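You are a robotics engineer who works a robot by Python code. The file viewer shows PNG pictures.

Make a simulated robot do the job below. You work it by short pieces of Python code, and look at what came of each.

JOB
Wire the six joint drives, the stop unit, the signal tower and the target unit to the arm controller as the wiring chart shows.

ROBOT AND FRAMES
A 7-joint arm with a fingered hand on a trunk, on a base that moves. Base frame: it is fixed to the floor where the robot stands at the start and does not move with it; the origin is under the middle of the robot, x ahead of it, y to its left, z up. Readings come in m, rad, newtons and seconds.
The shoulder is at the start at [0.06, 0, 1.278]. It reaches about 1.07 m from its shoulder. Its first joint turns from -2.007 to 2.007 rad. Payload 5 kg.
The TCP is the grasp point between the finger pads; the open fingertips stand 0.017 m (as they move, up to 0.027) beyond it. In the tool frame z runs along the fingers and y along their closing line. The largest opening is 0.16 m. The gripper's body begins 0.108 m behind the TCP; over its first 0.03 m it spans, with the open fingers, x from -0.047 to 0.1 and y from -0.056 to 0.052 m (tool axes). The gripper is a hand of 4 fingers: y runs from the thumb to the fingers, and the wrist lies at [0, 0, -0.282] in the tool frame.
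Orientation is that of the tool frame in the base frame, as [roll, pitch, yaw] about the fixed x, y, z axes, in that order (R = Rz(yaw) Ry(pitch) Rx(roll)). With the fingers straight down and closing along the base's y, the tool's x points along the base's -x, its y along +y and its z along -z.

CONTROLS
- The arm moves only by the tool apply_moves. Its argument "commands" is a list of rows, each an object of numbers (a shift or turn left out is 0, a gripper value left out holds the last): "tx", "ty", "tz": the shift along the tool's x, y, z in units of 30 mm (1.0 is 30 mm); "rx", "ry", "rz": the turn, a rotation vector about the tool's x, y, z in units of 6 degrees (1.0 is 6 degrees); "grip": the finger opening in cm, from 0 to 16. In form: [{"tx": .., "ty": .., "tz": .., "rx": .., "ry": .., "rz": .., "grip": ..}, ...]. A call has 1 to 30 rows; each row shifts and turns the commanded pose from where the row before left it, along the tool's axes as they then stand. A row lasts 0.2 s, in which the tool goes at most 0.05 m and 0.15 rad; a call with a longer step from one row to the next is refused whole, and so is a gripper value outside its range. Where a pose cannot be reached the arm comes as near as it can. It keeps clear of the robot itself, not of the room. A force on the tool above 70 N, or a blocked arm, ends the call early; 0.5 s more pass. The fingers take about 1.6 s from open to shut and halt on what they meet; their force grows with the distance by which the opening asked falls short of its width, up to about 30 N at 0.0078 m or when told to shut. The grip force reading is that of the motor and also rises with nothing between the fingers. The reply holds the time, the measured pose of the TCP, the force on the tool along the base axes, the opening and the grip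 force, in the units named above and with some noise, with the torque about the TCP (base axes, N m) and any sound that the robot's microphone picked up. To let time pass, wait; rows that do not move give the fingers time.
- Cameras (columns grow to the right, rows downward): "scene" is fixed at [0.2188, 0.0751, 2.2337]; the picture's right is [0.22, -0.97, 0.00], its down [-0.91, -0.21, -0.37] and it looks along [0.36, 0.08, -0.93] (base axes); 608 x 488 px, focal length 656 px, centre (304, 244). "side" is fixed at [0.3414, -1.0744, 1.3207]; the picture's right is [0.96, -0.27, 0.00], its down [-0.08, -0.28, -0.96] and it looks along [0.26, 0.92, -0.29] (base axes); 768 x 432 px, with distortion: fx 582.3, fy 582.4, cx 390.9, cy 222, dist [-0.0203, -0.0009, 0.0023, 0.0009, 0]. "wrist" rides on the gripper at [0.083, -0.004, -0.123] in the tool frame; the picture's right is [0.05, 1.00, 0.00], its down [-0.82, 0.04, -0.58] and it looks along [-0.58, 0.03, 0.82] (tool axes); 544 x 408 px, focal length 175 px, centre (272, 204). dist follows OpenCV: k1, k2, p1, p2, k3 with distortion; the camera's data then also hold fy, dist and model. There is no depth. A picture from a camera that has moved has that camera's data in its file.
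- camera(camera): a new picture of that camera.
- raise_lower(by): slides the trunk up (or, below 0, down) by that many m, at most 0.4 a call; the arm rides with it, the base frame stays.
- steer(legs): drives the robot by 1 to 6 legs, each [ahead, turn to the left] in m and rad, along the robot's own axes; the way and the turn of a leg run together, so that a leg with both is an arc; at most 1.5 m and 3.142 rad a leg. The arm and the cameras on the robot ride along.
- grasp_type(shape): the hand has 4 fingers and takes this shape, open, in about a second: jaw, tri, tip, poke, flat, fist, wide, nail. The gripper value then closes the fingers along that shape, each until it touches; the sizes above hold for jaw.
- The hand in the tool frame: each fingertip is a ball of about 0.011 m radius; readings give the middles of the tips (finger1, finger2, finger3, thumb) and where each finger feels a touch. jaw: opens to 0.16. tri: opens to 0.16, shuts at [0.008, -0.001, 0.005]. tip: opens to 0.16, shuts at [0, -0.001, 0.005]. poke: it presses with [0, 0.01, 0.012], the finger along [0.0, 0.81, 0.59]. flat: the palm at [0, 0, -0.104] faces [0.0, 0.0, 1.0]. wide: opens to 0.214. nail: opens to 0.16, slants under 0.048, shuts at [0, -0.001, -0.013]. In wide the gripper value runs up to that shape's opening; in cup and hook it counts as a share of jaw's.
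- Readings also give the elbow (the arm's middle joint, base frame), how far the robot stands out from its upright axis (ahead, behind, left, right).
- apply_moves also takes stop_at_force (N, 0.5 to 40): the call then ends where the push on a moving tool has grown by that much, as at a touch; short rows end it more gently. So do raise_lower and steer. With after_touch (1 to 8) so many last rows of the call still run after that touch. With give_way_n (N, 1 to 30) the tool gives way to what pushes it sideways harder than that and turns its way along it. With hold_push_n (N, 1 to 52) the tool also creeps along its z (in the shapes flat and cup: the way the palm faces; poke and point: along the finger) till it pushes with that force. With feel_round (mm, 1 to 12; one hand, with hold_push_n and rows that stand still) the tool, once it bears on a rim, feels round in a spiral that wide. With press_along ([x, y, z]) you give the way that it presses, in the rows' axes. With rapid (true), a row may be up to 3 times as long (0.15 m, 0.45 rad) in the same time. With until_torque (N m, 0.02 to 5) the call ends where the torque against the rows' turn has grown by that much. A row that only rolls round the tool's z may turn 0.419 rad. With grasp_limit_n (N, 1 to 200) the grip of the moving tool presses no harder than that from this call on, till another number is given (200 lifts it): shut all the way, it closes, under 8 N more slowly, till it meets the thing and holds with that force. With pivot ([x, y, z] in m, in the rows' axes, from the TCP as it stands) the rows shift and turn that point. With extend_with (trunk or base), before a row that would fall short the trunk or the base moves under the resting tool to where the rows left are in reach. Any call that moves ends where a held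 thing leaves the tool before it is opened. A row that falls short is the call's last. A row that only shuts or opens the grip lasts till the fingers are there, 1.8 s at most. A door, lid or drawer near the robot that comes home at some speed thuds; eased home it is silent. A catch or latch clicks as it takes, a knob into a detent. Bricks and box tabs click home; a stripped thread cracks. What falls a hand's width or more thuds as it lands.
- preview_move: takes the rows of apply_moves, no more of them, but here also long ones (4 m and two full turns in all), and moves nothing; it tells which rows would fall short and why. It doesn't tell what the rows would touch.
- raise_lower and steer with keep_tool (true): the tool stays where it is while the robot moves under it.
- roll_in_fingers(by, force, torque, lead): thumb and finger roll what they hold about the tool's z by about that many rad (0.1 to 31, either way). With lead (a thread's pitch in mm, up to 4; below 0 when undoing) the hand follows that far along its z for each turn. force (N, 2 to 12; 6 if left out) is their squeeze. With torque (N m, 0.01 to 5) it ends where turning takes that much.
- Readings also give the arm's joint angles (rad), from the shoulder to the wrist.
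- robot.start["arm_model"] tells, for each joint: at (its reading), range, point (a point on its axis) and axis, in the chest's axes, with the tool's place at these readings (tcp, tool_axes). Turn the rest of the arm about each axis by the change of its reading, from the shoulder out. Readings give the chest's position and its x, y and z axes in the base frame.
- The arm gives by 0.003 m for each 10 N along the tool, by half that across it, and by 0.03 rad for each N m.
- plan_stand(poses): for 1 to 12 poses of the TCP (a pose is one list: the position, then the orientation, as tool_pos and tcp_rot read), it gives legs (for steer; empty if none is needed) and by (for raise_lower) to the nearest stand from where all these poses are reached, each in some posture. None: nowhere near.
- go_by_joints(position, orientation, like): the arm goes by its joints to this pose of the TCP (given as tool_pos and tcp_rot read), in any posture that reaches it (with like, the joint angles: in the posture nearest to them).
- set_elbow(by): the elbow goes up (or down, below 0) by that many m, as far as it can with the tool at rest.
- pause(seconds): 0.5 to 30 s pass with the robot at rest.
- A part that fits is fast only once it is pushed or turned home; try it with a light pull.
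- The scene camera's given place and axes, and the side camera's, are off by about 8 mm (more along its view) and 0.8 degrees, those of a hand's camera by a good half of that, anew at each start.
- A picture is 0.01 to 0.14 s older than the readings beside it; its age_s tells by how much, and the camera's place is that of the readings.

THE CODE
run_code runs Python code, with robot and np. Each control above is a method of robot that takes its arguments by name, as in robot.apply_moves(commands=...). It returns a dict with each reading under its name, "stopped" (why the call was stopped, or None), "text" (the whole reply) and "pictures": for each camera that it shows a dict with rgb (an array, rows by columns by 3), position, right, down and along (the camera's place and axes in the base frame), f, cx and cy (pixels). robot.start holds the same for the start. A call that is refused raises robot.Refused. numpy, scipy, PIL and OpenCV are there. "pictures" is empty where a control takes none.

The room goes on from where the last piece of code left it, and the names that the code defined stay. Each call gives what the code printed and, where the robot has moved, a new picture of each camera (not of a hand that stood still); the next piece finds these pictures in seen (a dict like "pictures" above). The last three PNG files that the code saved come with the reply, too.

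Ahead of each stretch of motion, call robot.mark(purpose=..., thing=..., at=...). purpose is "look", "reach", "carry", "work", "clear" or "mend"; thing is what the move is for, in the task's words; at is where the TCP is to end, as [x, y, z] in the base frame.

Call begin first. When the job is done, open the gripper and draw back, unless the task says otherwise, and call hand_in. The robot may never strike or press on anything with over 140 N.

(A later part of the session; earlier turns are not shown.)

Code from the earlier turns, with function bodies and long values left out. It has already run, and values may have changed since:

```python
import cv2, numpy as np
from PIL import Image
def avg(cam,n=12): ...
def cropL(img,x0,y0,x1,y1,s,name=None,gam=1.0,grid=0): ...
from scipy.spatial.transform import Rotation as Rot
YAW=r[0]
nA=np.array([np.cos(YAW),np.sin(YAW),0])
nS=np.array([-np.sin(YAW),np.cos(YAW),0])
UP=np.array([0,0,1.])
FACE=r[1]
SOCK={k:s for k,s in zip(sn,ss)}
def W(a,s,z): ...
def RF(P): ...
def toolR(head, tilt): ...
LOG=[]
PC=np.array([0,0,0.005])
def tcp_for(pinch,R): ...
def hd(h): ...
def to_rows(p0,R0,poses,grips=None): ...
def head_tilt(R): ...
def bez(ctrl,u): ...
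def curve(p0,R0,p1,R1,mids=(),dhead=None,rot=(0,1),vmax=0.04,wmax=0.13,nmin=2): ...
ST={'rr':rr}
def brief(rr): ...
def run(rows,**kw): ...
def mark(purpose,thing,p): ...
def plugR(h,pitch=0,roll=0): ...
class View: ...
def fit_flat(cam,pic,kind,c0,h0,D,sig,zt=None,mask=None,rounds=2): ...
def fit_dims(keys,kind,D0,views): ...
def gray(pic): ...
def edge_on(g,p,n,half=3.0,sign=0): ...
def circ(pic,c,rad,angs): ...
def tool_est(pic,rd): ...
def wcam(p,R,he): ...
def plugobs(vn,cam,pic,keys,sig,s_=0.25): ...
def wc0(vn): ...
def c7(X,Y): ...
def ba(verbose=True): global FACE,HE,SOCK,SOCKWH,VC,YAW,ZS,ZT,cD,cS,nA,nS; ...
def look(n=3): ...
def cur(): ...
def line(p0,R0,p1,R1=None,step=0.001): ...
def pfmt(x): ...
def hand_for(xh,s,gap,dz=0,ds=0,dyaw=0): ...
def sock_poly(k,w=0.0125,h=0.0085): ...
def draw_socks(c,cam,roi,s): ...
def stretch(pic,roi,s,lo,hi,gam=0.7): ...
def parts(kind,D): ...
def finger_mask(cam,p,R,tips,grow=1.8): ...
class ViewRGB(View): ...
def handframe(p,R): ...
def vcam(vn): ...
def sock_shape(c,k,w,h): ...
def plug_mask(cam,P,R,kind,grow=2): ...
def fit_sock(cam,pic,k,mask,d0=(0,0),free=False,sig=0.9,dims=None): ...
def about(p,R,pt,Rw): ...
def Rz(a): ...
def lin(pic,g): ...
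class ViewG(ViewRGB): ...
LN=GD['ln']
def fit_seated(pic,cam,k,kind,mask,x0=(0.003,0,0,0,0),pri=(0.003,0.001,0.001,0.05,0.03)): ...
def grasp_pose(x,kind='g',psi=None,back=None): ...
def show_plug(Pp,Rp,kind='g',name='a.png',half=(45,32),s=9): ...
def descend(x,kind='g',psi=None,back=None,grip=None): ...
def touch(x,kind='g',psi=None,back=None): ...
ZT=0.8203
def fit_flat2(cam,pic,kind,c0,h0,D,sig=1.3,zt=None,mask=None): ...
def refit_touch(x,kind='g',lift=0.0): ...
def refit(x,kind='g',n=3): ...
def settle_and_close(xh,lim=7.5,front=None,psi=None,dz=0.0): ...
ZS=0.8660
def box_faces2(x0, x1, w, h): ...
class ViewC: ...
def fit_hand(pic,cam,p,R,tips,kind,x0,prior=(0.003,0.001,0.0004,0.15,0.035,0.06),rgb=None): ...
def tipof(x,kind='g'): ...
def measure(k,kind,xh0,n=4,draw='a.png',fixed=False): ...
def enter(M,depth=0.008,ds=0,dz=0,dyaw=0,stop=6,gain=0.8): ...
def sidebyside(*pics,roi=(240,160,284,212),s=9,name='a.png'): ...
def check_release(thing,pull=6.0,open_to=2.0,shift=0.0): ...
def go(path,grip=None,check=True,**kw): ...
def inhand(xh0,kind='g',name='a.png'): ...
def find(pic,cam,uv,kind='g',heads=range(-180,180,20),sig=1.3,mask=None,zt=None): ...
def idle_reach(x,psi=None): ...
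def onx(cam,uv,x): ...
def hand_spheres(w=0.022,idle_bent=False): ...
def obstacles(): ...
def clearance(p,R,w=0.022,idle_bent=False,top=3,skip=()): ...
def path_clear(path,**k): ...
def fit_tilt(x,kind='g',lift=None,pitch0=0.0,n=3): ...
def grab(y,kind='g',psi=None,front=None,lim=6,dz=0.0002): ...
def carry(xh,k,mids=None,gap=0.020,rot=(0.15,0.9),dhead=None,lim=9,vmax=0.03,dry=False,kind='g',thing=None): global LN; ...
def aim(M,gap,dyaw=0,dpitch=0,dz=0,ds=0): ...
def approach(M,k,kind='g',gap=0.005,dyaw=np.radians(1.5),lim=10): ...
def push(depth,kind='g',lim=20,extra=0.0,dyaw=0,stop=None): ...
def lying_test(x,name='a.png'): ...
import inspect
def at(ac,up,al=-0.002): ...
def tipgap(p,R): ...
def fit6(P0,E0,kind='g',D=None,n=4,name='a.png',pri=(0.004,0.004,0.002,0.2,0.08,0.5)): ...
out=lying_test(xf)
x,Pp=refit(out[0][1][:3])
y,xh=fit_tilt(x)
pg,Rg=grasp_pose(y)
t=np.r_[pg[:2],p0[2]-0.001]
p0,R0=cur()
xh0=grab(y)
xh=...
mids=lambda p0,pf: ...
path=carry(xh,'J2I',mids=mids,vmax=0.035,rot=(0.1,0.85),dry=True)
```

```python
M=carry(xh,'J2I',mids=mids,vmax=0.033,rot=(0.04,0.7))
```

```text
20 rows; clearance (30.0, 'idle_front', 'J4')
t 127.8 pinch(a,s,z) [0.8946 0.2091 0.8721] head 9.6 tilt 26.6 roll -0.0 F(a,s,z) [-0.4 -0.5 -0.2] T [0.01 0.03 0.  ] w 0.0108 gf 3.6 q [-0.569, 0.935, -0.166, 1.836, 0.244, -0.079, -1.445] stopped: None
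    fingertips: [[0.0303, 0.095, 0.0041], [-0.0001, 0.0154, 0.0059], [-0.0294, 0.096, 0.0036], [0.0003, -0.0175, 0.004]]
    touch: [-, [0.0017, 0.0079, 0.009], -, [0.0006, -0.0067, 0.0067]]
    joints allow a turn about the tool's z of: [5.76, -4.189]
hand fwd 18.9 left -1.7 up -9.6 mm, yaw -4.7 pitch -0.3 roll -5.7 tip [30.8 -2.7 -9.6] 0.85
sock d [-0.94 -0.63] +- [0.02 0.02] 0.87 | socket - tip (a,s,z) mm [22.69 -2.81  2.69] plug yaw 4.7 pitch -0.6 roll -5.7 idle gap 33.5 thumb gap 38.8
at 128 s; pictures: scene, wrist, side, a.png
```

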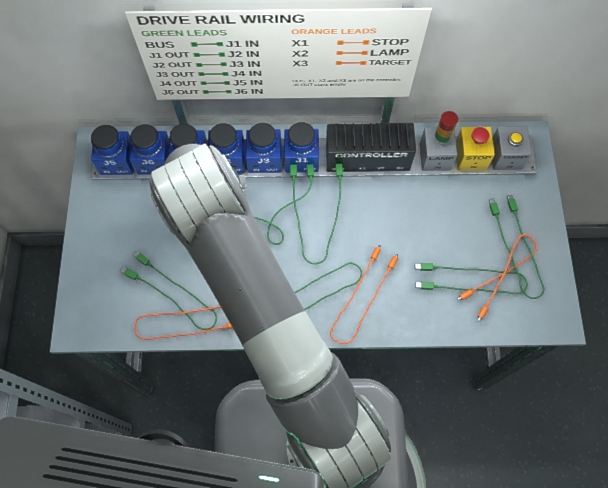

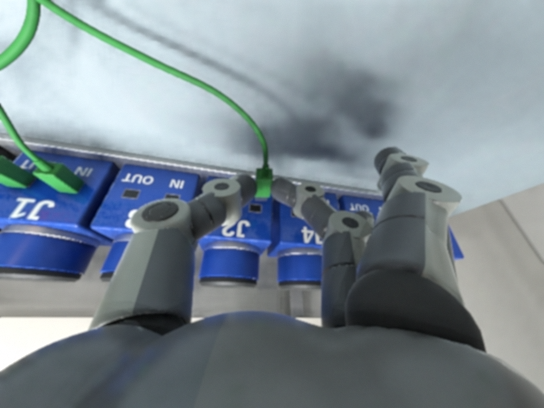

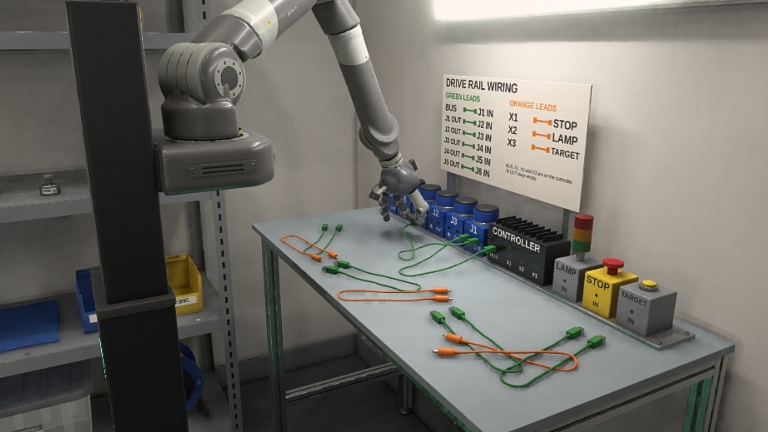

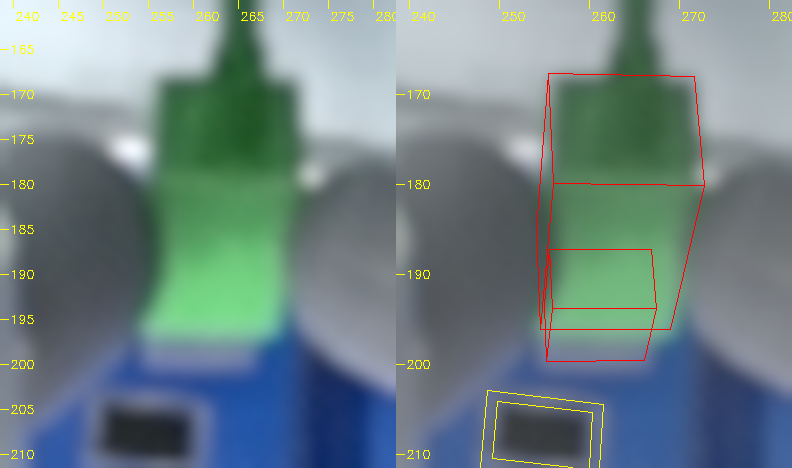

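```python
M=approach(M,'J2I',dyaw=np.radians(4),lim=9)
```

```text
clearance when home [(-3.8, 'idle_front', 'J4'), (3.1, 'thumbnail', 'J2'), (6.9, 'idle_front', 'J4cap')]
t 128.9 pinch(a,s,z) [0.8955 0.2099 0.8745] head 9.5 tilt 26.9 roll 0.3 F(a,s,z) [-0.8  0.1 -0.6] T [0.01 0.03 0.  ] w 0.0002 gf 1.1 q [-0.559, 0.932, -0.157, 1.836, 0.241, -0.082, -1.442] stopped: stopped in row 3: the held thing left the tool; the commanded pose is now the measured one
    fingertips: [[0.0299, 0.1242, -0.0143], [-0.0002, 0.0112, 0.0064], [-0.03, 0.1244, -0.0141], [0.0003, -0.0121, 0.0048]]
    joints allow a turn about the tool's z of: [5.76, -4.189]
    stopped in row 3: the held thing left the tool; the commanded pose is now the measured one
hand fwd 17.9 left -3.8 up -13.1 mm, yaw -12.5 pitch -13.8 roll 2.7 tip [ 29.3  -6.4 -15.9] 1.9
sock d [-1.38  0.52] +- [0.04 0.03] 1.96 | socket - tip (a,s,z) mm [21.56 -2.32  4.42] plug yaw 0.9 pitch -7.1 roll -1.1 idle gap 44.1 thumb gap 37.9
at 129 s; pictures: scene, wrist, side, a.png
```

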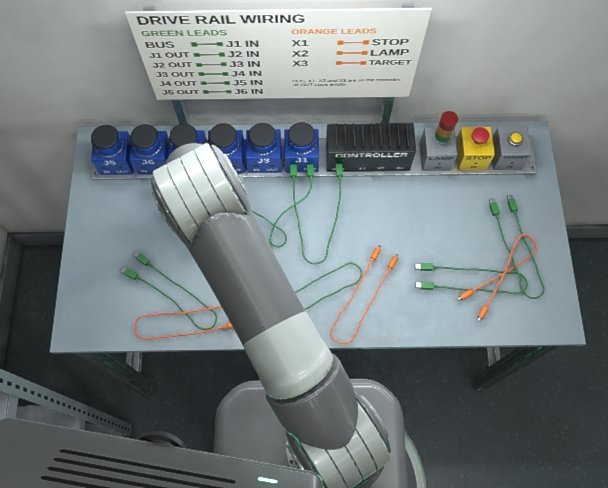

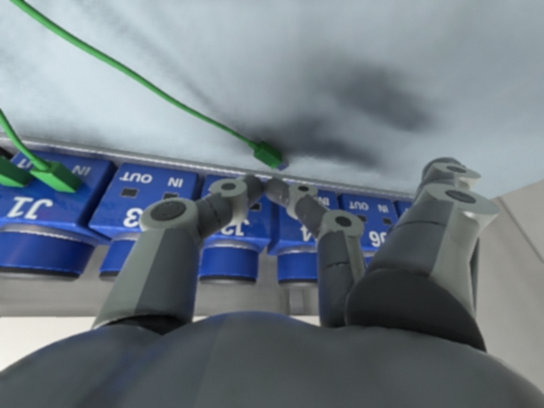

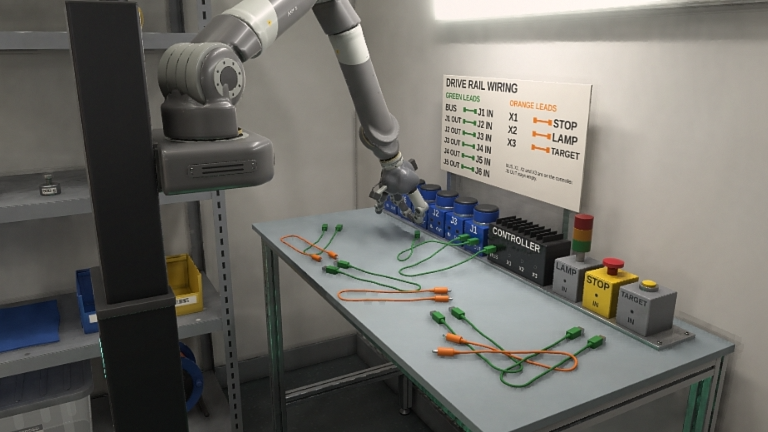

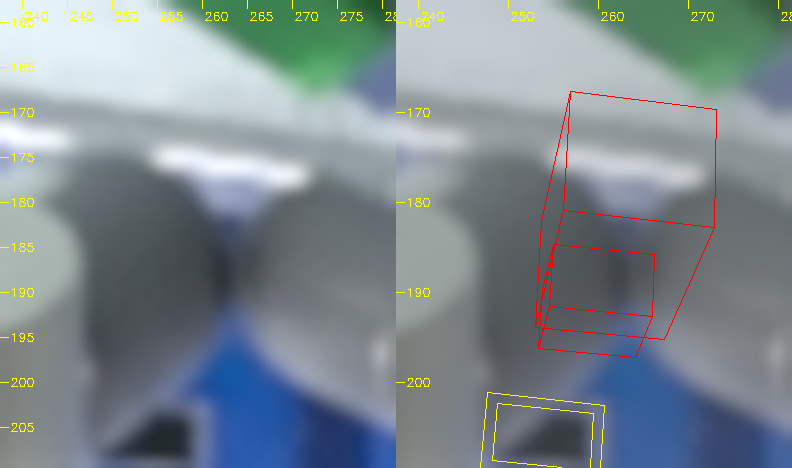

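```python
pic,cam=look(4)
x=find(pic,cam,(267,154),'g',heads=range(0,120,15),mask=finger_mask(cam,ST['p'],ST['R'],ST['rr']['fingertips']))
out=lying_test(x)
Image.fromarray(cropL(pic['rgb'],200,100,330,200,7,gam=0.7)).save('b.png')
print(LOG[-1][2].keys())
for i,(rows,kw,r) in enumerate(LOG):
    if r['opening']<0.0145 if 'opening' in r else True:
        ft=r['fingertips'];print(i,len(rows),kw,'t',r.get('time'),'w',r.get('opening'),'gf',r.get('grip_force'),'idle',ft[2][1:],'f',ft[1][1:],'th',ft[3][1:],r.get('touch'))
```

```text
} t None w None gf 0.1 idle [0.1179, -0.0087] f [0.02, 0.0059] th [-0.0221, 0.0041] None
12 6 {'grasp_limit_n': 20} t None w None gf 20.0 idle [0.1055, 0.0001] f [0.0146, 0.0059] th [-0.017, 0.003] [None, [0.0006, 0.0078, 0.0055], None, [-0.0017, -0.0079, 0.0044]]
13 11 {'stop_at_force': 14} t None w None gf 20.2 idle [0.095, 0.0053] f [0.0146, 0.0059] th [-0.0164, 0.0038] [None, [0.0013, 0.0083, 0.0054], None, [-0.0012, -0.0082, 0.0041]]
14 10 {'stop_at_force': 21} t None w None gf 20.5 idle [0.095, 0.0053] f [0.0146, 0.0059] th [-0.0164, 0.0038] [None, [0.0009, 0.0079, 0.0056], None, [-0.0008, -0.0073, 0.0039]]
15 5 {} t None w None gf 20.5 idle [0.095, 0.0053] f [0.0146, 0.0059] th [-0.0164, 0.0038] [None, [0.0015, 0.0074, 0.0052], None, [-0.0013, -0.0078, 0.004]]
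16 3 {} t None w None gf 20.0 idle [0.095, 0.0053] f [0.0146, 0.0059] th [-0.0164, 0.0038] [None, [0.0007, 0.0083, 0.0043], None, [-0.0005, -0.0079, 0.0034]]
17 2 {'grasp_limit_n': 200} t None w None gf 0.0 idle [0.1213, -0.0132] f [0.0216, 0.0054] th [-0.0227, 0.0044] None
18 6 {} t None w None gf 0.1 idle [0.1251, -0.0147] f [0.0216, 0.0054] th [-0.0227, 0.0044] None
19 5 {} t None w None gf 0.1 idle [0.1251, -0.0147] f [0.0216, 0.0054] th [-0.0227, 0.0044] None
20 9 {'stop_at_force': 3} t None w None gf 0.1 idle [0.1251, -0.0147] f [0.0216, 0.0054] th [-0.0246, 0.0028] None
21 4 {'grasp_limit_n': 7.5} t None w None gf 7.5 idle [0.1075, -0.0003] f [0.0148, 0.0055] th [-0.0188, 0.0048] [[0.0356, 0.1108, 0.0049], [0.0008, 0.0056, 0.0062], None, [0.0011, -0.011, 0.0114]]
22 2 {} t None w None gf 0.1 idle [0.1237, -0.0144] f [0.0197, 0.0062] th [-0.0225, 0.0048] None
23 4 {'grasp_limit_n': 7.5} t None w None gf 7.1 idle [0.1141, -0.0059] f [0.0159, 0.0064] th [-0.0168, 0.0039] [None, [0.0016, 0.0081, 0.0067], None, [0.0001, -0.0082, 0.0081]]
24 4 {} t None w None gf 7.5 idle [0.0953, 0.0043] f [0.0159, 0.0064] th [-0.0168, 0.0039] [None, [0.002, 0.008, 0.007], None, [-0.0006, -0.0077, 0.0087]]
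25 6 {} t None w None gf 7.1 idle [0.0945, 0.0031] f [0.0159, 0.0064] th [-0.0186, 0.0035] [None, [0.0025, 0.0081, 0.0069], None, [0.001, -0.0083, 0.0078]]
26 4 {'grasp_limit_n': 20} t None w None gf 19.6 idle [0.0963, 0.0031] f [0.014, 0.0061] th [-0.0167, 0.0038] [None, [0.0018, 0.0072, 0.0067], None, [0.0, -0.0084, 0.0086]]
27 11 {'stop_at_force': 6} t None w None gf 20.2 idle [0.0963, 0.0031] f [0.0155, 0.0062] th [-0.0167, 0.0038] [None, [0.0015, 0.0065, 0.007], None, [0.0, -0.0081, 0.0072]]
28 9 {'stop_at_force': 17} t None w None gf 19.9 idle [0.0963, 0.0031] f [0.0155, 0.0062] th [-0.0153, 0.0024] [None, [0.0018, 0.0077, 0.0062], None, [0.0, -0.0079, 0.0069]]
29 4 {} t None w None gf 19.7 idle [0.0963, 0.0031] f [0.0155, 0.0062] th [-0.0173, 0.0028] [None, [0.0021, 0.008, 0.0067], None, [0.0012, -0.0083, 0.0077]]
30 2 {'grasp_limit_n': 200} t None w None gf 0.2 idle [0.1118, -0.0051] f [0.0194, 0.0058] th [-0.022, 0.0034] None
31 17 {} t None w None gf 0.0 idle [0.1242, -0.0142] f [0.0218, 0.0062] th [-0.024, 0.004] None
32 5 {} t None w None gf 0.1 idle [0.1242, -0.0142] f [0.0218, 0.0062] th [-0.024, 0.004] None
33 9 {'stop_at_force': 3} t None w None gf 0.0 idle [0.1242, -0.0142] f [0.0218, 0.0062] th [-0.024, 0.004] [None, None, None, [0.0079, -0.026, 0.019]]
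34 3 {'grasp_limit_n': 7.5} t None w None gf 3.8 idle [0.1104, -0.0045] f [0.0153, 0.0056] th [-0.0196, 0.0035] [None, [0.0015, 0.0071, 0.0062], None, [0.0004, -0.0109, 0.0096]]
35 18 {'grasp_limit_n': 12} t None w None gf 5.3 idle [0.0951, 0.0052] f [0.0153, 0.0056] th [-0.0178, 0.0041] [None, [0.0013, 0.0065, 0.0065], None, [-0.0003, -0.0091, 0.0066]]
36 13 {'grasp_limit_n': 20} t None w None gf 8.6 idle [0.0943, 0.005] f [0.0153, 0.0056] th [-0.0178, 0.0041] [None, [0.0003, 0.0077, 0.0066], None, [0.0008, -0.0077, 0.0085]]
37 4 {} t None w None gf 9.4 idle [0.0943, 0.005] f [0.0153, 0.0056] th [-0.0178, 0.0041] [None, [0.0011, 0.0072, 0.0073], None, [0.0009, -0.0082, 0.0073]]
38 12 {'stop_at_force': 7} t None w None gf 20.2 idle [0.0943, 0.005] f [0.0058, 0.0023] th [-0.011, 0.0012] None
39 7 {'grasp_limit_n': 200} t None w None gf 0.1 idle [0.1241, -0.0157] f [0.0248, 0.0058] th [-0.0261, 0.0035] None
40 8 {'stop_at_force': 3} t None w None gf 0.1 idle [0.1241, -0.0157] f [0.0248, 0.0058] th [-0.0261, 0.0035] [None, None, None, [0.0073, -0.0286, 0.0186]]
41 2 {'grasp_limit_n': 6} t None w None gf 6.1 idle [0.1241, -0.0157] f [0.0161, 0.0066] th [-0.0191, 0.0039] [None, [-0.0023, 0.0081, 0.0077], None, [0.0039, -0.0129, 0.008]]
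42 7 {} t None w None gf 0.1 idle [0.1255, -0.0148] f [0.0233, 0.0064] th [-0.0246, 0.0039] None
43 9 {} t None w None gf 0.1 idle [0.1203, -0.0116] f [0.0177, 0.0047] th [-0.0223, 0.0033] None
44 9 {'stop_at_force': 3} t None w None gf 0.1 idle [0.1251, -0.0154] f [0.02, 0.0062] th [-0.0239, 0.0042] [None, None, None, [0.0081, -0.0256, 0.0189]]
45 3 {'grasp_limit_n': 6} t None w None gf 4.2 idle [0.109, -0.0042] f [0.0157, 0.0059] th [-0.0195, 0.0038] [None, [0.0015, 0.0065, 0.0055], None, [-0.0012, -0.0079, 0.0054]]
46 13 {'grasp_limit_n': 9} t None w None gf 3.8 idle [0.0983, 0.0033] f [0.0151, 0.0057] th [-0.0195, 0.0038] [None, [0.0013, 0.0076, 0.0058], None, [-0.0001, -0.0085, 0.005]]
47 4 {'grasp_limit_n': 10} t None w None gf 3.8 idle [0.1028, 0.0001] f [0.0151, 0.0057] th [-0.0195, 0.0038] [None, [0.0003, 0.0072, 0.0065], None, [-0.0011, -0.0074, 0.0053]]
48 10 {'stop_at_force': 5.5} t None w None gf 10.0 idle [0.095, 0.0035] f [0.0151, 0.0057] th [-0.0185, 0.0043] [None, [0.0006, 0.0082, 0.0051], None, [-0.0011, -0.0068, 0.0038]]
49 9 {'stop_at_force': 19.12193637356785, 'grasp_limit_n': 20} t None w None gf 19.8 idle [0.095, 0.0035] f [0.0151, 0.0057] th [-0.0171, 0.0032] [None, [-0.0004, 0.008, 0.0047], [-0.0377, 0.0937, 0.0086], [-0.0009, -0.0071, 0.004]]
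50 4 {} t None w None gf 20.1 idle [0.0945, 0.0049] f [0.0135, 0.0065] th [-0.0178, 0.0047] [None, [-0.0004, 0.0071, 0.0042], [-0.0387, 0.0937, 0.0105], [-0.0007, -0.0081, 0.004]]
51 2 {'grasp_limit_n': 200} t None w None gf 0.1 idle [0.0951, 0.0042] f [0.017, 0.0059] th [-0.0196, 0.0033] [None, [0.0021, 0.0222, 0.0051], [-0.0381, 0.0937, 0.0109], None]
52 11 {} t None w None gf 0.0 idle [0.1249, -0.0143] f [0.0273, 0.0064] th [-0.0291, 0.0035] None
53 4 {} t None w None gf 0.1 idle [0.1249, -0.0143] f [0.0273, 0.0064] th [-0.0291, 0.0035] None
54 9 {'stop_at_force': 3} t None w None gf 0.1 idle [0.1249, -0.0143] f [0.0273, 0.0064] th [-0.0291, 0.0035] [None, None, None, [0.0082, -0.0325, 0.0193]]
55 3 {'grasp_limit_n': 6} t None w None gf 3.4 idle [0.1205, -0.0108] f [0.0144, 0.0059] th [-0.0193, 0.0045] [None, [0.0024, 0.0064, 0.0052], None, [-0.0001, -0.011, 0.0074]]
56 5 {'grasp_limit_n': 6} t None w None gf 3.1 idle [0.1112, -0.0042] f [0.0164, 0.0062] th [-0.0193, 0.0045] [None, [0.0021, 0.0071, 0.0046], None, [-0.0021, -0.0103, 0.0074]]
57 2 {'grasp_limit_n': 200} t None w None gf 0.1 idle [0.124, -0.0152] f [0.0276, 0.0059] th [-0.0297, 0.0038] None
58 14 {} t None w None gf 0.1 idle [0.1257, -0.0149] f [0.0276, 0.0059] th [-0.0297, 0.0038] None
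59 3 {} t None w None gf 0.0 idle [0.1257, -0.0149] f [0.0276, 0.0059] th [-0.0297, 0.0038] None
60 8 {} t None w None gf 0.1 idle [0.1257, -0.0149] f [0.0287, 0.006] th [-0.0297, 0.0038] None
61 3 {} t None w None gf 0.0 idle [0.123, -0.0131] f [0.0191, 0.006] th [-0.0213, 0.0034] None
62 9 {'stop_at_force': 3} t None w None gf 0.0 idle [0.1251, -0.015] f [0.0216, 0.0058] th [-0.0227, 0.0044] [None, None, None, [0.0081, -0.0259, 0.0186]]
63 3 {'grasp_limit_n': 6} t None w None gf 3.5 idle [0.1114, -0.0026] f [0.0169, 0.0054] th [-0.0184, 0.004] [None, [0.002, 0.0079, 0.0057], None, [0.0006, -0.0077, 0.0069]]
64 20 {'grasp_limit_n': 9} t None w None gf 3.6 idle [0.096, 0.0036] f [0.0154, 0.0059] th [-0.0175, 0.004] [None, [0.0017, 0.0079, 0.009], None, [0.0006, -0.0067, 0.0067]]
65 5 {'grasp_limit_n': 9} t None w None gf 1.1 idle [0.1244, -0.0141] f [0.0112, 0.0064] th [-0.0121, 0.0048] None
at 129 s; pictures: a.png, b.png
```

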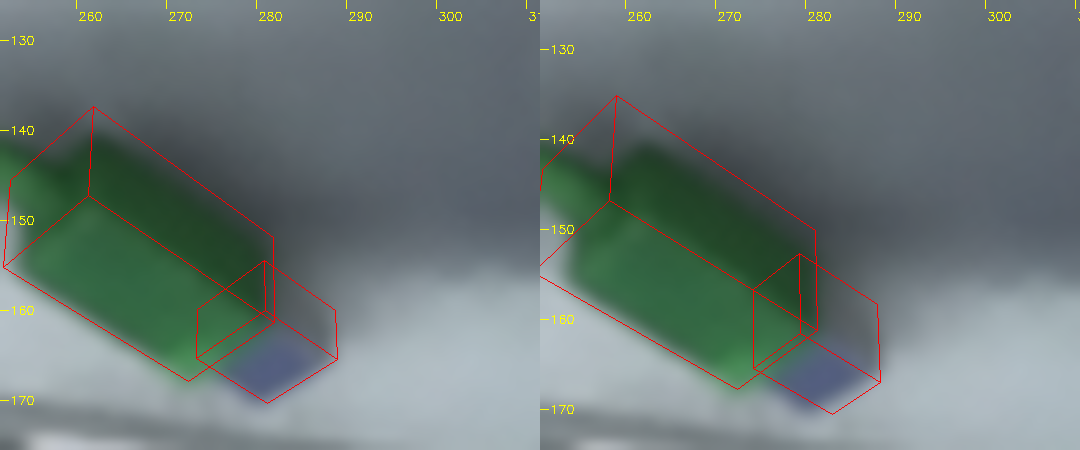

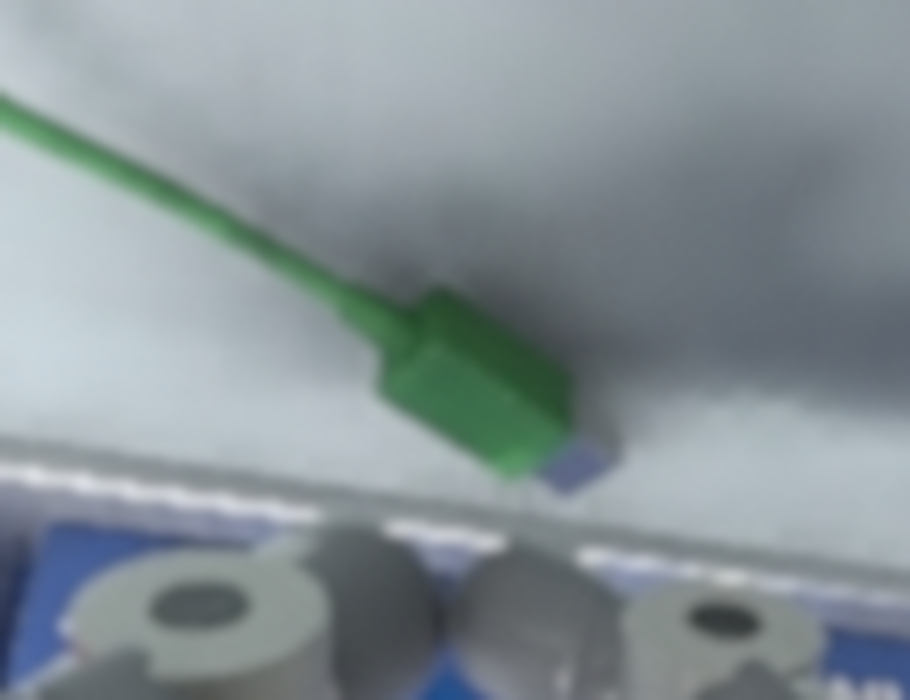

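```python
print(list(LOG[-1][2].keys()))
pic,cam=look(4)
x=find(pic,cam,(267,154),'g',heads=range(0,120,15),mask=finger_mask(cam,ST['p'],ST['R'],ST['rr']['fingertips']))
for r0,nm in((0,'a.png'),(-90,'b.png')):
    y6,e=fit6(np.r_[x[:2],ZT+0.0067]+hd(x[2])*0.0135,[x[2],0,np.radians(r0)],name=nm,pri=(0.004,0.004,0.0007,0.2,0.05,0.2))
sc=avg('scene',3);sdp=avg('side',3)
Image.fromarray(np.hstack([cropL(sc['rgb'],220,150,360,280,6),cropL(sdp['rgb'],380,200,520,330,6,gam=0.8)])).save('c.png')
```

```text
['stopped', 'text', 'clock', 'tool_pos', 'tcp_rot', 'contact_force', 'torque', 'gripper_width', 'grip_force', 'shape', 'fingertips', 'joint angles', 'elbow', "joints allow a turn about the tool's z of", 'trunk travel left (down, up)', 'robot x, y, heading', 'stands out', 'chest position', 'chest axes', 'stopped in row 3']
found [0.9045 0.2157] head 59.6 err 1.27
front [0.9123 0.2272 0.8258] head 63.7 pitch 6.4 roll -2.4 err 1.15
front [0.9091 0.2264 0.828 ] head 60.7 pitch 1.8 roll -94.8 err 1.36
at 129 s; pictures: a.png, b.png, c.png
```

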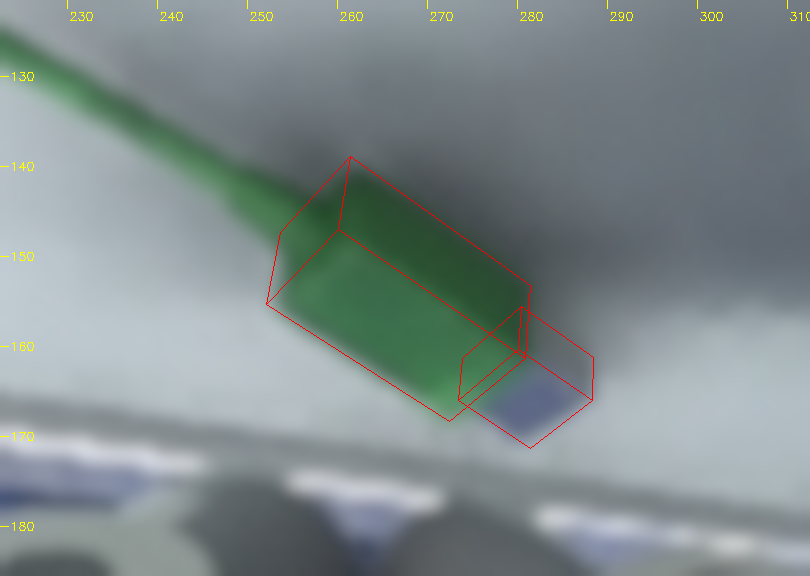

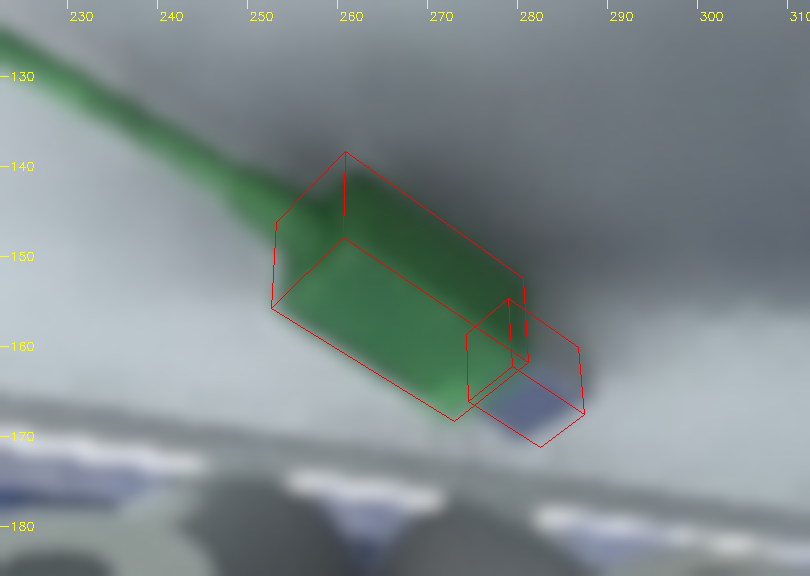

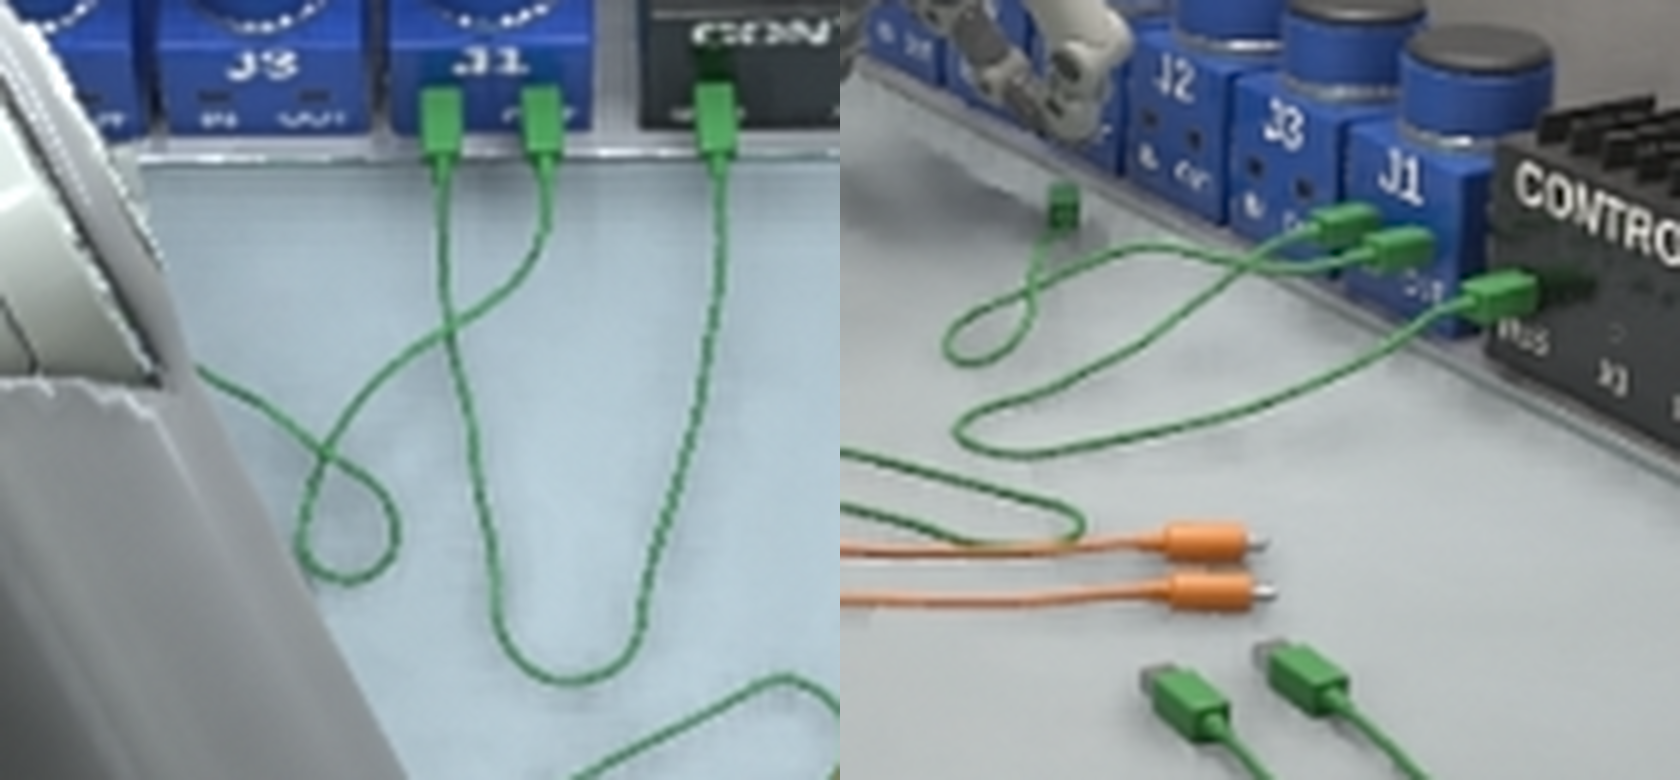

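```python
TILT=np.radians(12);ROLL=np.radians(-4);GZ=0.0135;PSI=np.radians(15);FRONT=0.0205;BACK=FRONT-0.0135
def handR(head,tilt=None,psi=None,roll=None):
    h=head+(PSI if psi is None else psi)
    return Rot.from_rotvec(hd(h)*(ROLL if roll is None else roll)).as_matrix()@toolR(h,TILT if tilt is None else tilt)
def hand_for(xh,s,gap,dz=0,ds=0,dyaw=0):
    Rp=plugR(YAW+dyaw); F=Rp@plugR(xh[3],xh[4],xh[5]).T
    tip=W(FACE-gap,s+ds,ZS+dz); o=tip-Rp[:,0]*LN-F@xh[:3]; R=F@toolR(0,TILT)
    return o-R@PC,R
LN=0.012
for k in('J2I','J2O','J3I','X3','LAMP'):
    for h in(9,12,15):
        xt=np.r_[plugR(np.radians(-h))@np.array([FRONT,0,-0.007]),np.radians(-h),0,np.radians(2)]
        print(k,h,clearance(*hand_for(xt,SOCK[k],-0.012),w=0.012,idle_bent=True))
xp=np.r_[W(0.9055,0.2155,0)[:2],YAW+np.radians(61)]
for ps in(-32,-36,-40): print(ps,clearance(*grasp_pose(xp,psi=np.radians(ps),back=0.002),w=0.031))
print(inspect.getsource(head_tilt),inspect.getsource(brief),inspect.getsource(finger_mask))
```

```text
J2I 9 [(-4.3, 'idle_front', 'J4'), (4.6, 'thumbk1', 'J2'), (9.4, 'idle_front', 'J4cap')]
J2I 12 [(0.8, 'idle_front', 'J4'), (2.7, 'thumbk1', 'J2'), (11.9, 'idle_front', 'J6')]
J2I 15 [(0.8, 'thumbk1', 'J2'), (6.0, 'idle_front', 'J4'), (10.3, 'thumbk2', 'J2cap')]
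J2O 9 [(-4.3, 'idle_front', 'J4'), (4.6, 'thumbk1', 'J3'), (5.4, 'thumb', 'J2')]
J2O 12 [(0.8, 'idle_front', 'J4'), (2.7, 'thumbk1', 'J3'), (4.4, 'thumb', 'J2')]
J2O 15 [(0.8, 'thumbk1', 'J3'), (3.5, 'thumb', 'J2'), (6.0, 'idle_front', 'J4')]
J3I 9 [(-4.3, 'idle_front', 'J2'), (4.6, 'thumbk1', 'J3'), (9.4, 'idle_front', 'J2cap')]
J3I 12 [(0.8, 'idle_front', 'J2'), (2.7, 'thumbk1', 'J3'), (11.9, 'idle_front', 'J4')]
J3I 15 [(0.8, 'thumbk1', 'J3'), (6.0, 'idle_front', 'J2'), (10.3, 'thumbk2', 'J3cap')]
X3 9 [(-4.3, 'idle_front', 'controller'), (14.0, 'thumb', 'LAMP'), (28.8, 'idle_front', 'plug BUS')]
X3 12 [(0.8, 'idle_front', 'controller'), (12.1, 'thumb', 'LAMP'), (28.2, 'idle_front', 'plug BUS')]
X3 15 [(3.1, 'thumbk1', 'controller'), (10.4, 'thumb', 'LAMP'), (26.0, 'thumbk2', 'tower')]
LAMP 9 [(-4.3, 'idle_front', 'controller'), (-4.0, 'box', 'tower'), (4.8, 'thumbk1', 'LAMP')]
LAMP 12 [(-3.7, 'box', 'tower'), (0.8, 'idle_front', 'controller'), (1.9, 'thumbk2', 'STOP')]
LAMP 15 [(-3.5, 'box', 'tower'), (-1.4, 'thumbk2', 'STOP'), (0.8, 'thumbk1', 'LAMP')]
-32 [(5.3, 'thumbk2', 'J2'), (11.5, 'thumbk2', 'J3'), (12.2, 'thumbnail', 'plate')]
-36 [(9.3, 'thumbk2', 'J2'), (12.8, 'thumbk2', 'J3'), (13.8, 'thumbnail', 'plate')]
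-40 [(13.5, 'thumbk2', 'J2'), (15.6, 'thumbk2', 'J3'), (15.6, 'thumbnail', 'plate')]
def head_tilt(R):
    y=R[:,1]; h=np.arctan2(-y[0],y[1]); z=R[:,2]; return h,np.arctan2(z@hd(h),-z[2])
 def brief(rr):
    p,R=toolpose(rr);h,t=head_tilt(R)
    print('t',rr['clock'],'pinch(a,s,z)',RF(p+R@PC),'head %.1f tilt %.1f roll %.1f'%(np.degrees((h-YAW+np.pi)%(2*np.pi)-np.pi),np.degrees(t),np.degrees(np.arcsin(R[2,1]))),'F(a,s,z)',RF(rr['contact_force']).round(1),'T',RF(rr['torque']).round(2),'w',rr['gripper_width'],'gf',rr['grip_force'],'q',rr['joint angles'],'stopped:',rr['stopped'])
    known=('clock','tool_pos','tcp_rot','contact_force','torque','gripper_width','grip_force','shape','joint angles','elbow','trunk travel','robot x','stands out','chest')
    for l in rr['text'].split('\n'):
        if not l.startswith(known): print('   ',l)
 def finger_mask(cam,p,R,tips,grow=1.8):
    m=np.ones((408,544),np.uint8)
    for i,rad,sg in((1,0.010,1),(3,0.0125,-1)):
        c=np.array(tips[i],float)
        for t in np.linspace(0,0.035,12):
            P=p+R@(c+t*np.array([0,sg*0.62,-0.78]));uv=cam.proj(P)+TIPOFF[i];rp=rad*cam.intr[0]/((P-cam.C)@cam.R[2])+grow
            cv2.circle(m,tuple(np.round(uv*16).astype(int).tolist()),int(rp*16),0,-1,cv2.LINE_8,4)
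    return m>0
at 129 s; pictures: none, as the robot has not moved
```

```python
TILT=np.radians(15)
psi=np.radians(-31);pg,Rg=grasp_pose(xp,psi=psi,back=0.002);print(clearance(pg,Rg,w=0.030))
p0,R0=cur();path=curve(p0,R0,pg+UP*0.006,Rg,mids=[np.r_[pg[:2],p0[2]-0.004]],vmax=0.012,rot=(0,0.7));print(len(path),path_clear(path,w=0.03))
mark('mend','green lead, fallen plug',pg)
rr=run(to_rows(p0,R0,path,[2.9]*len(path)))
out=lying_test(xp);y,xh=fit_tilt(out[0][1][:3]);show_plug(*ST['plug'],name='b.png')
```

```text
[(6.7, 'thumbk2', 'J2'), (11.6, 'thumbnail', 'plate'), (12.0, 'thumbk2', 'J3')]
7 (6.7, 'thumbk2', 'J2')
t 130.7 pinch(a,s,z) [0.9047 0.2119 0.8384] head 30.2 tilt 14.6 roll -4.3 F(a,s,z) [ 0.1 -0.  -0.2] T [-0.    0.03  0.  ] w 0.029 gf 0.1 q [-0.429, 1.038, -0.047, 1.599, -0.077, 0.281, -1.759] stopped: None
    fingertips: [[0.0306, 0.1249, -0.015], [-0.0003, 0.0256, 0.0061], [-0.0298, 0.1248, -0.0152], [-0.0001, -0.0268, 0.0039]]
    joints allow a turn about the tool's z of: [5.934, -1.92]
flat err 1.338 [ 0.9039  0.2143 -0.0011]
on side err 1.373 [ 0.9049  0.2145 -0.0035]
plug [0.9033 0.2136 0.8203] head 58.4 pitch -0.7 roll -2.8 | rel. hand yaw 28.3 along 14.7 across 2.9 up -11.4 err 0.90
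at 131 s; pictures: scene, wrist, side, a.png, b.png
```

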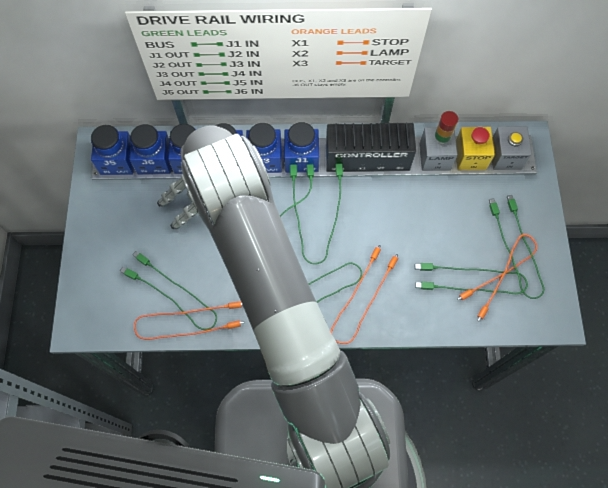

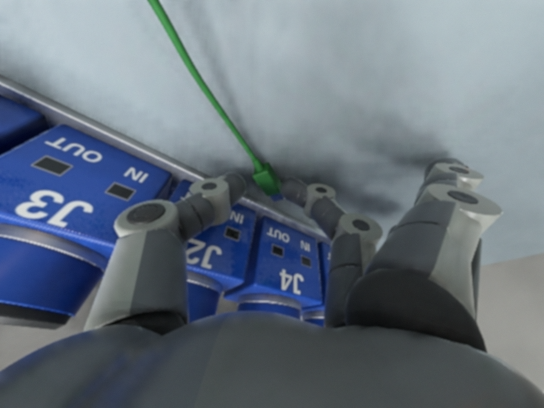

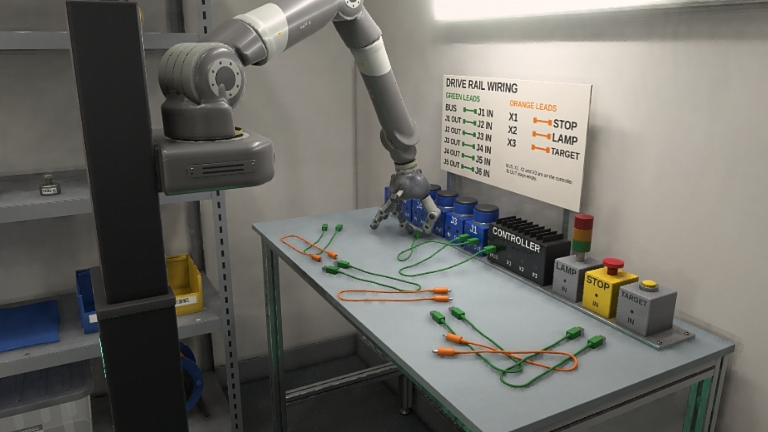

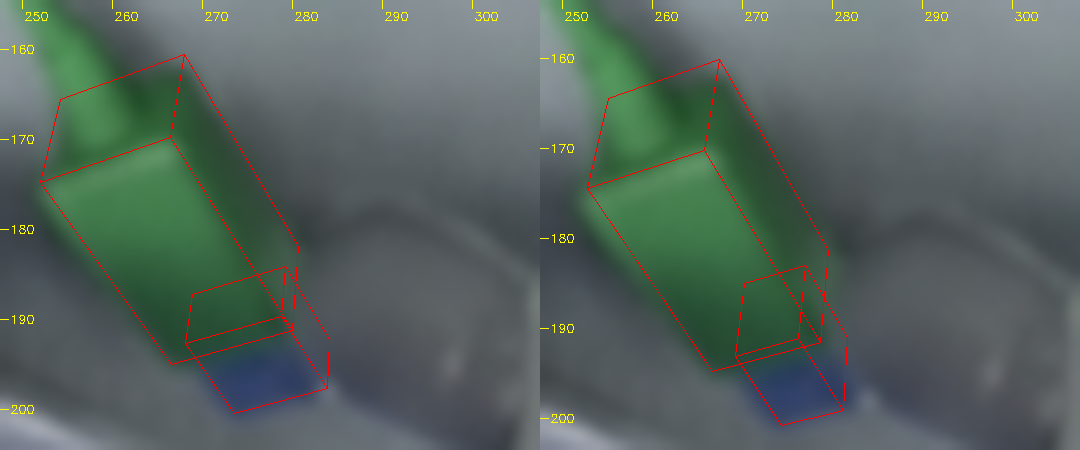

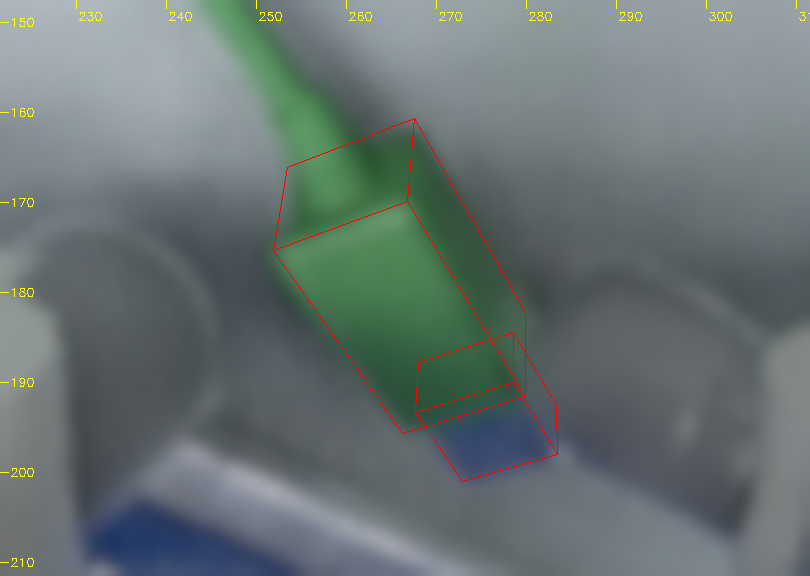

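```python
rr=touch(y,psi=np.radians(-28.5),back=0.002)
look(1);print('pinch z',RF(ST['p']+ST['R']@PC))
```

```text
t 132.3 pinch(a,s,z) [0.9024 0.2146 0.8348] head 30.2 tilt 15.0 roll -3.7 F(a,s,z) [-0.7  0.3  2.3] T [ 0.08  0.02 -0.03] w 0.0287 gf 0.1 q [-0.417, 1.04, -0.033, 1.607, -0.073, 0.262, -1.759] stopped: stopped in row 5: the force on the tool changed by as much as was asked; the commanded pose now lies on the row's line, as far along as the tool got
    fingertips: [[0.0306, 0.1249, -0.015], [-0.0003, 0.0256, 0.0061], [-0.0298, 0.1248, -0.0152], [-0.0001, -0.0268, 0.0039]]
    touch: [-, [0.0062, 0.0233, 0.019], -, -]
    joints allow a turn about the tool's z of: [5.934, -2.094]
    stopped in row 5: the force on the tool changed by as much as was asked; the commanded pose now lies on the row's line, as far along as the tool got
pinch z [0.9019 0.214  0.8358]
at 132 s; pictures: scene, wrist, side
```

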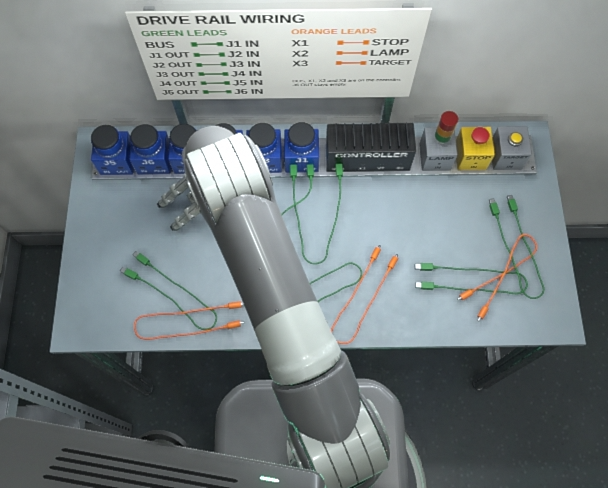

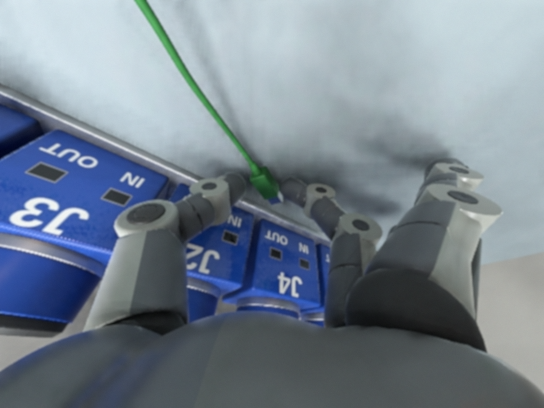

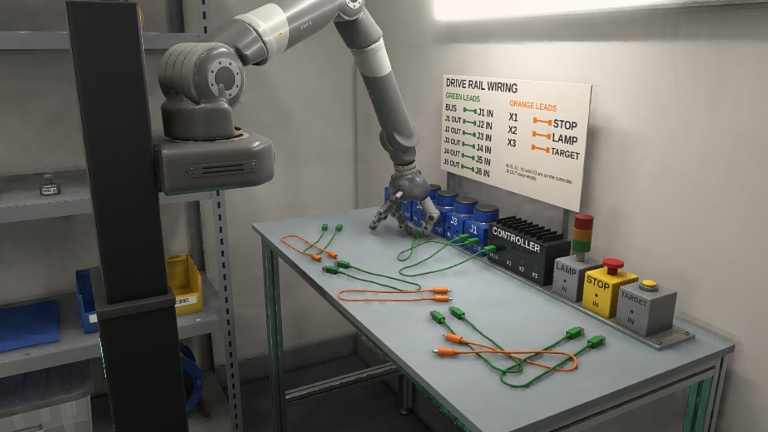

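```python
ROLL=np.radians(-0.6);GZ=0.0154
p0,R0=cur();o=p0+R0@PC;R1=handR(head_tilt(R0)[0],psi=0);p1=tcp_for(o+UP*0.0001,R1)
rr=run(to_rows(p0,R0,[(p1,R1)])+[dict(grip=0.0),dict()],grasp_limit_n=5)
xh=inhand(np.r_[plugR(np.radians(15))@np.array([0.0155,0,-0.009]),np.radians(15),0,0])
```

```text
t 133.7 pinch(a,s,z) [0.9018 0.2138 0.8347] head 30.1 tilt 15.1 roll -0.8 F(a,s,z) [0.7 0.  0.2] T [-0.02 -0.01  0.02] w 0.0122 gf 4.8 q [-0.34, 1.044, 0.037, 1.604, -0.075, 0.271, -1.803] stopped: None
    mean force: [-0.14, -0.13, -0.37]
    fingertips: [[0.0302, 0.116, -0.0074], [-0.0002, 0.0161, 0.0056], [-0.0307, 0.1159, -0.0085], [-0.0004, -0.0197, 0.0046]]
    touch: [-, [-0.0007, 0.0077, 0.0063], -, [0.0019, -0.0082, 0.0061]]
    joints allow a turn about the tool's z of: [5.934, -1.92]
in hand fwd 16.9 left 2.1 up -8.6 mm, yaw 9.3 pitch 0.6 roll -0.8 tip [28.8  4.  -8.5] err 1.07
at 134 s; pictures: scene, wrist, side, a.png
```

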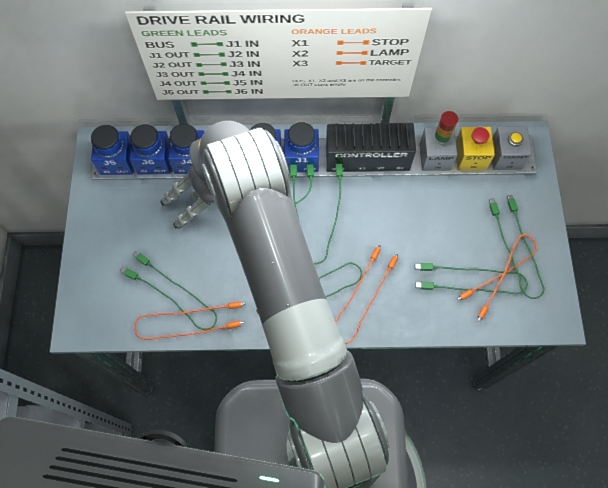

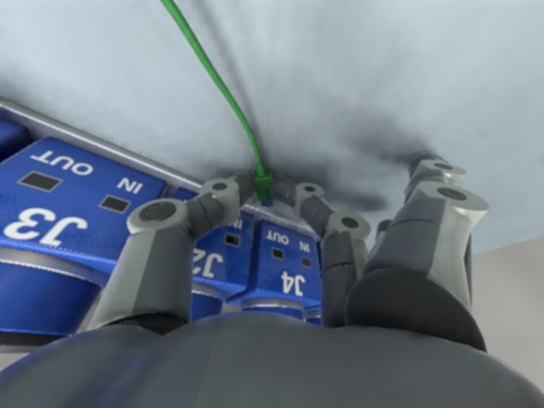

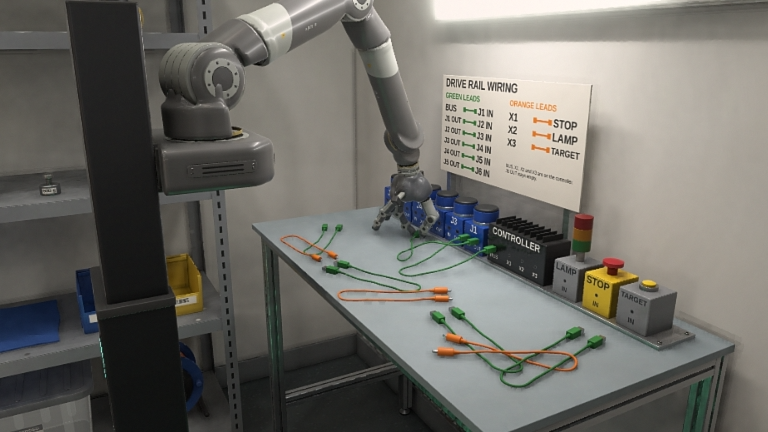

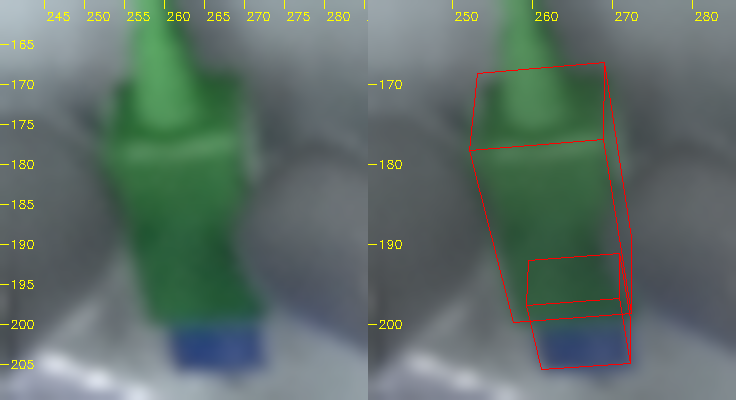

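```python
p0,R0=cur();o=p0+R0@PC;R1=handR(YAW+np.radians(66),psi=0);p1=tcp_for(W(0.857,0.215,o[2]+0.0008),R1)
path=curve(p0,R0,p1,R1,mids=[p0+UP*0.004-nA*0.012,p1+UP*0.004+nA*0.006],vmax=0.016,wmax=0.13,rot=(0.05,1));print(len(path),path_clear(path,w=0.012))
mark('mend','green lead, fallen plug',p1)
rows=to_rows(p0,R0,path);print(robot.preview_move(commands=rows)['text'][:30])
rr=run(rows+[dict(grip=2.3)])
x,Pp=refit(np.r_[W(0.857,0.218,0)[:2],YAW+np.radians(75)]);y,xh=fit_tilt(x);show_plug(*ST['plug'])
```

```text
7 (13.4, 'thumbk2', 'J2')
every row is in reach
fingerti
t 136.5 pinch(a,s,z) [0.8587 0.2157 0.8372] head 66.0 tilt 15.1 roll -0.8 F(a,s,z) [ 0.1 -0.5  0.3] T [-0.   -0.01  0.  ] w 0.0215 gf 0.1 q [-0.068, 1.045, 0.33, 1.684, -0.38, 0.319, -2.306] stopped: None
    fingertips: [[0.0302, 0.1224, -0.0139], [-0.0002, 0.0222, 0.0073], [-0.0303, 0.1224, -0.0139], [-0.0003, -0.0243, 0.0038]]
    joints allow a turn about the tool's z of: [6.283, -1.222]
plug [0.8591 0.2185] head 74.3 err 1.00 front rel pinch [ 16.8   2.3 -10.6]
plug [0.8594 0.2184 0.8203] head 75.6 pitch 0.1 roll 1.4 | rel. hand yaw 9.8 along 16.8 across -0.7 up -10.4 err 0.68
at 137 s; pictures: scene, wrist, side, a.png
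```

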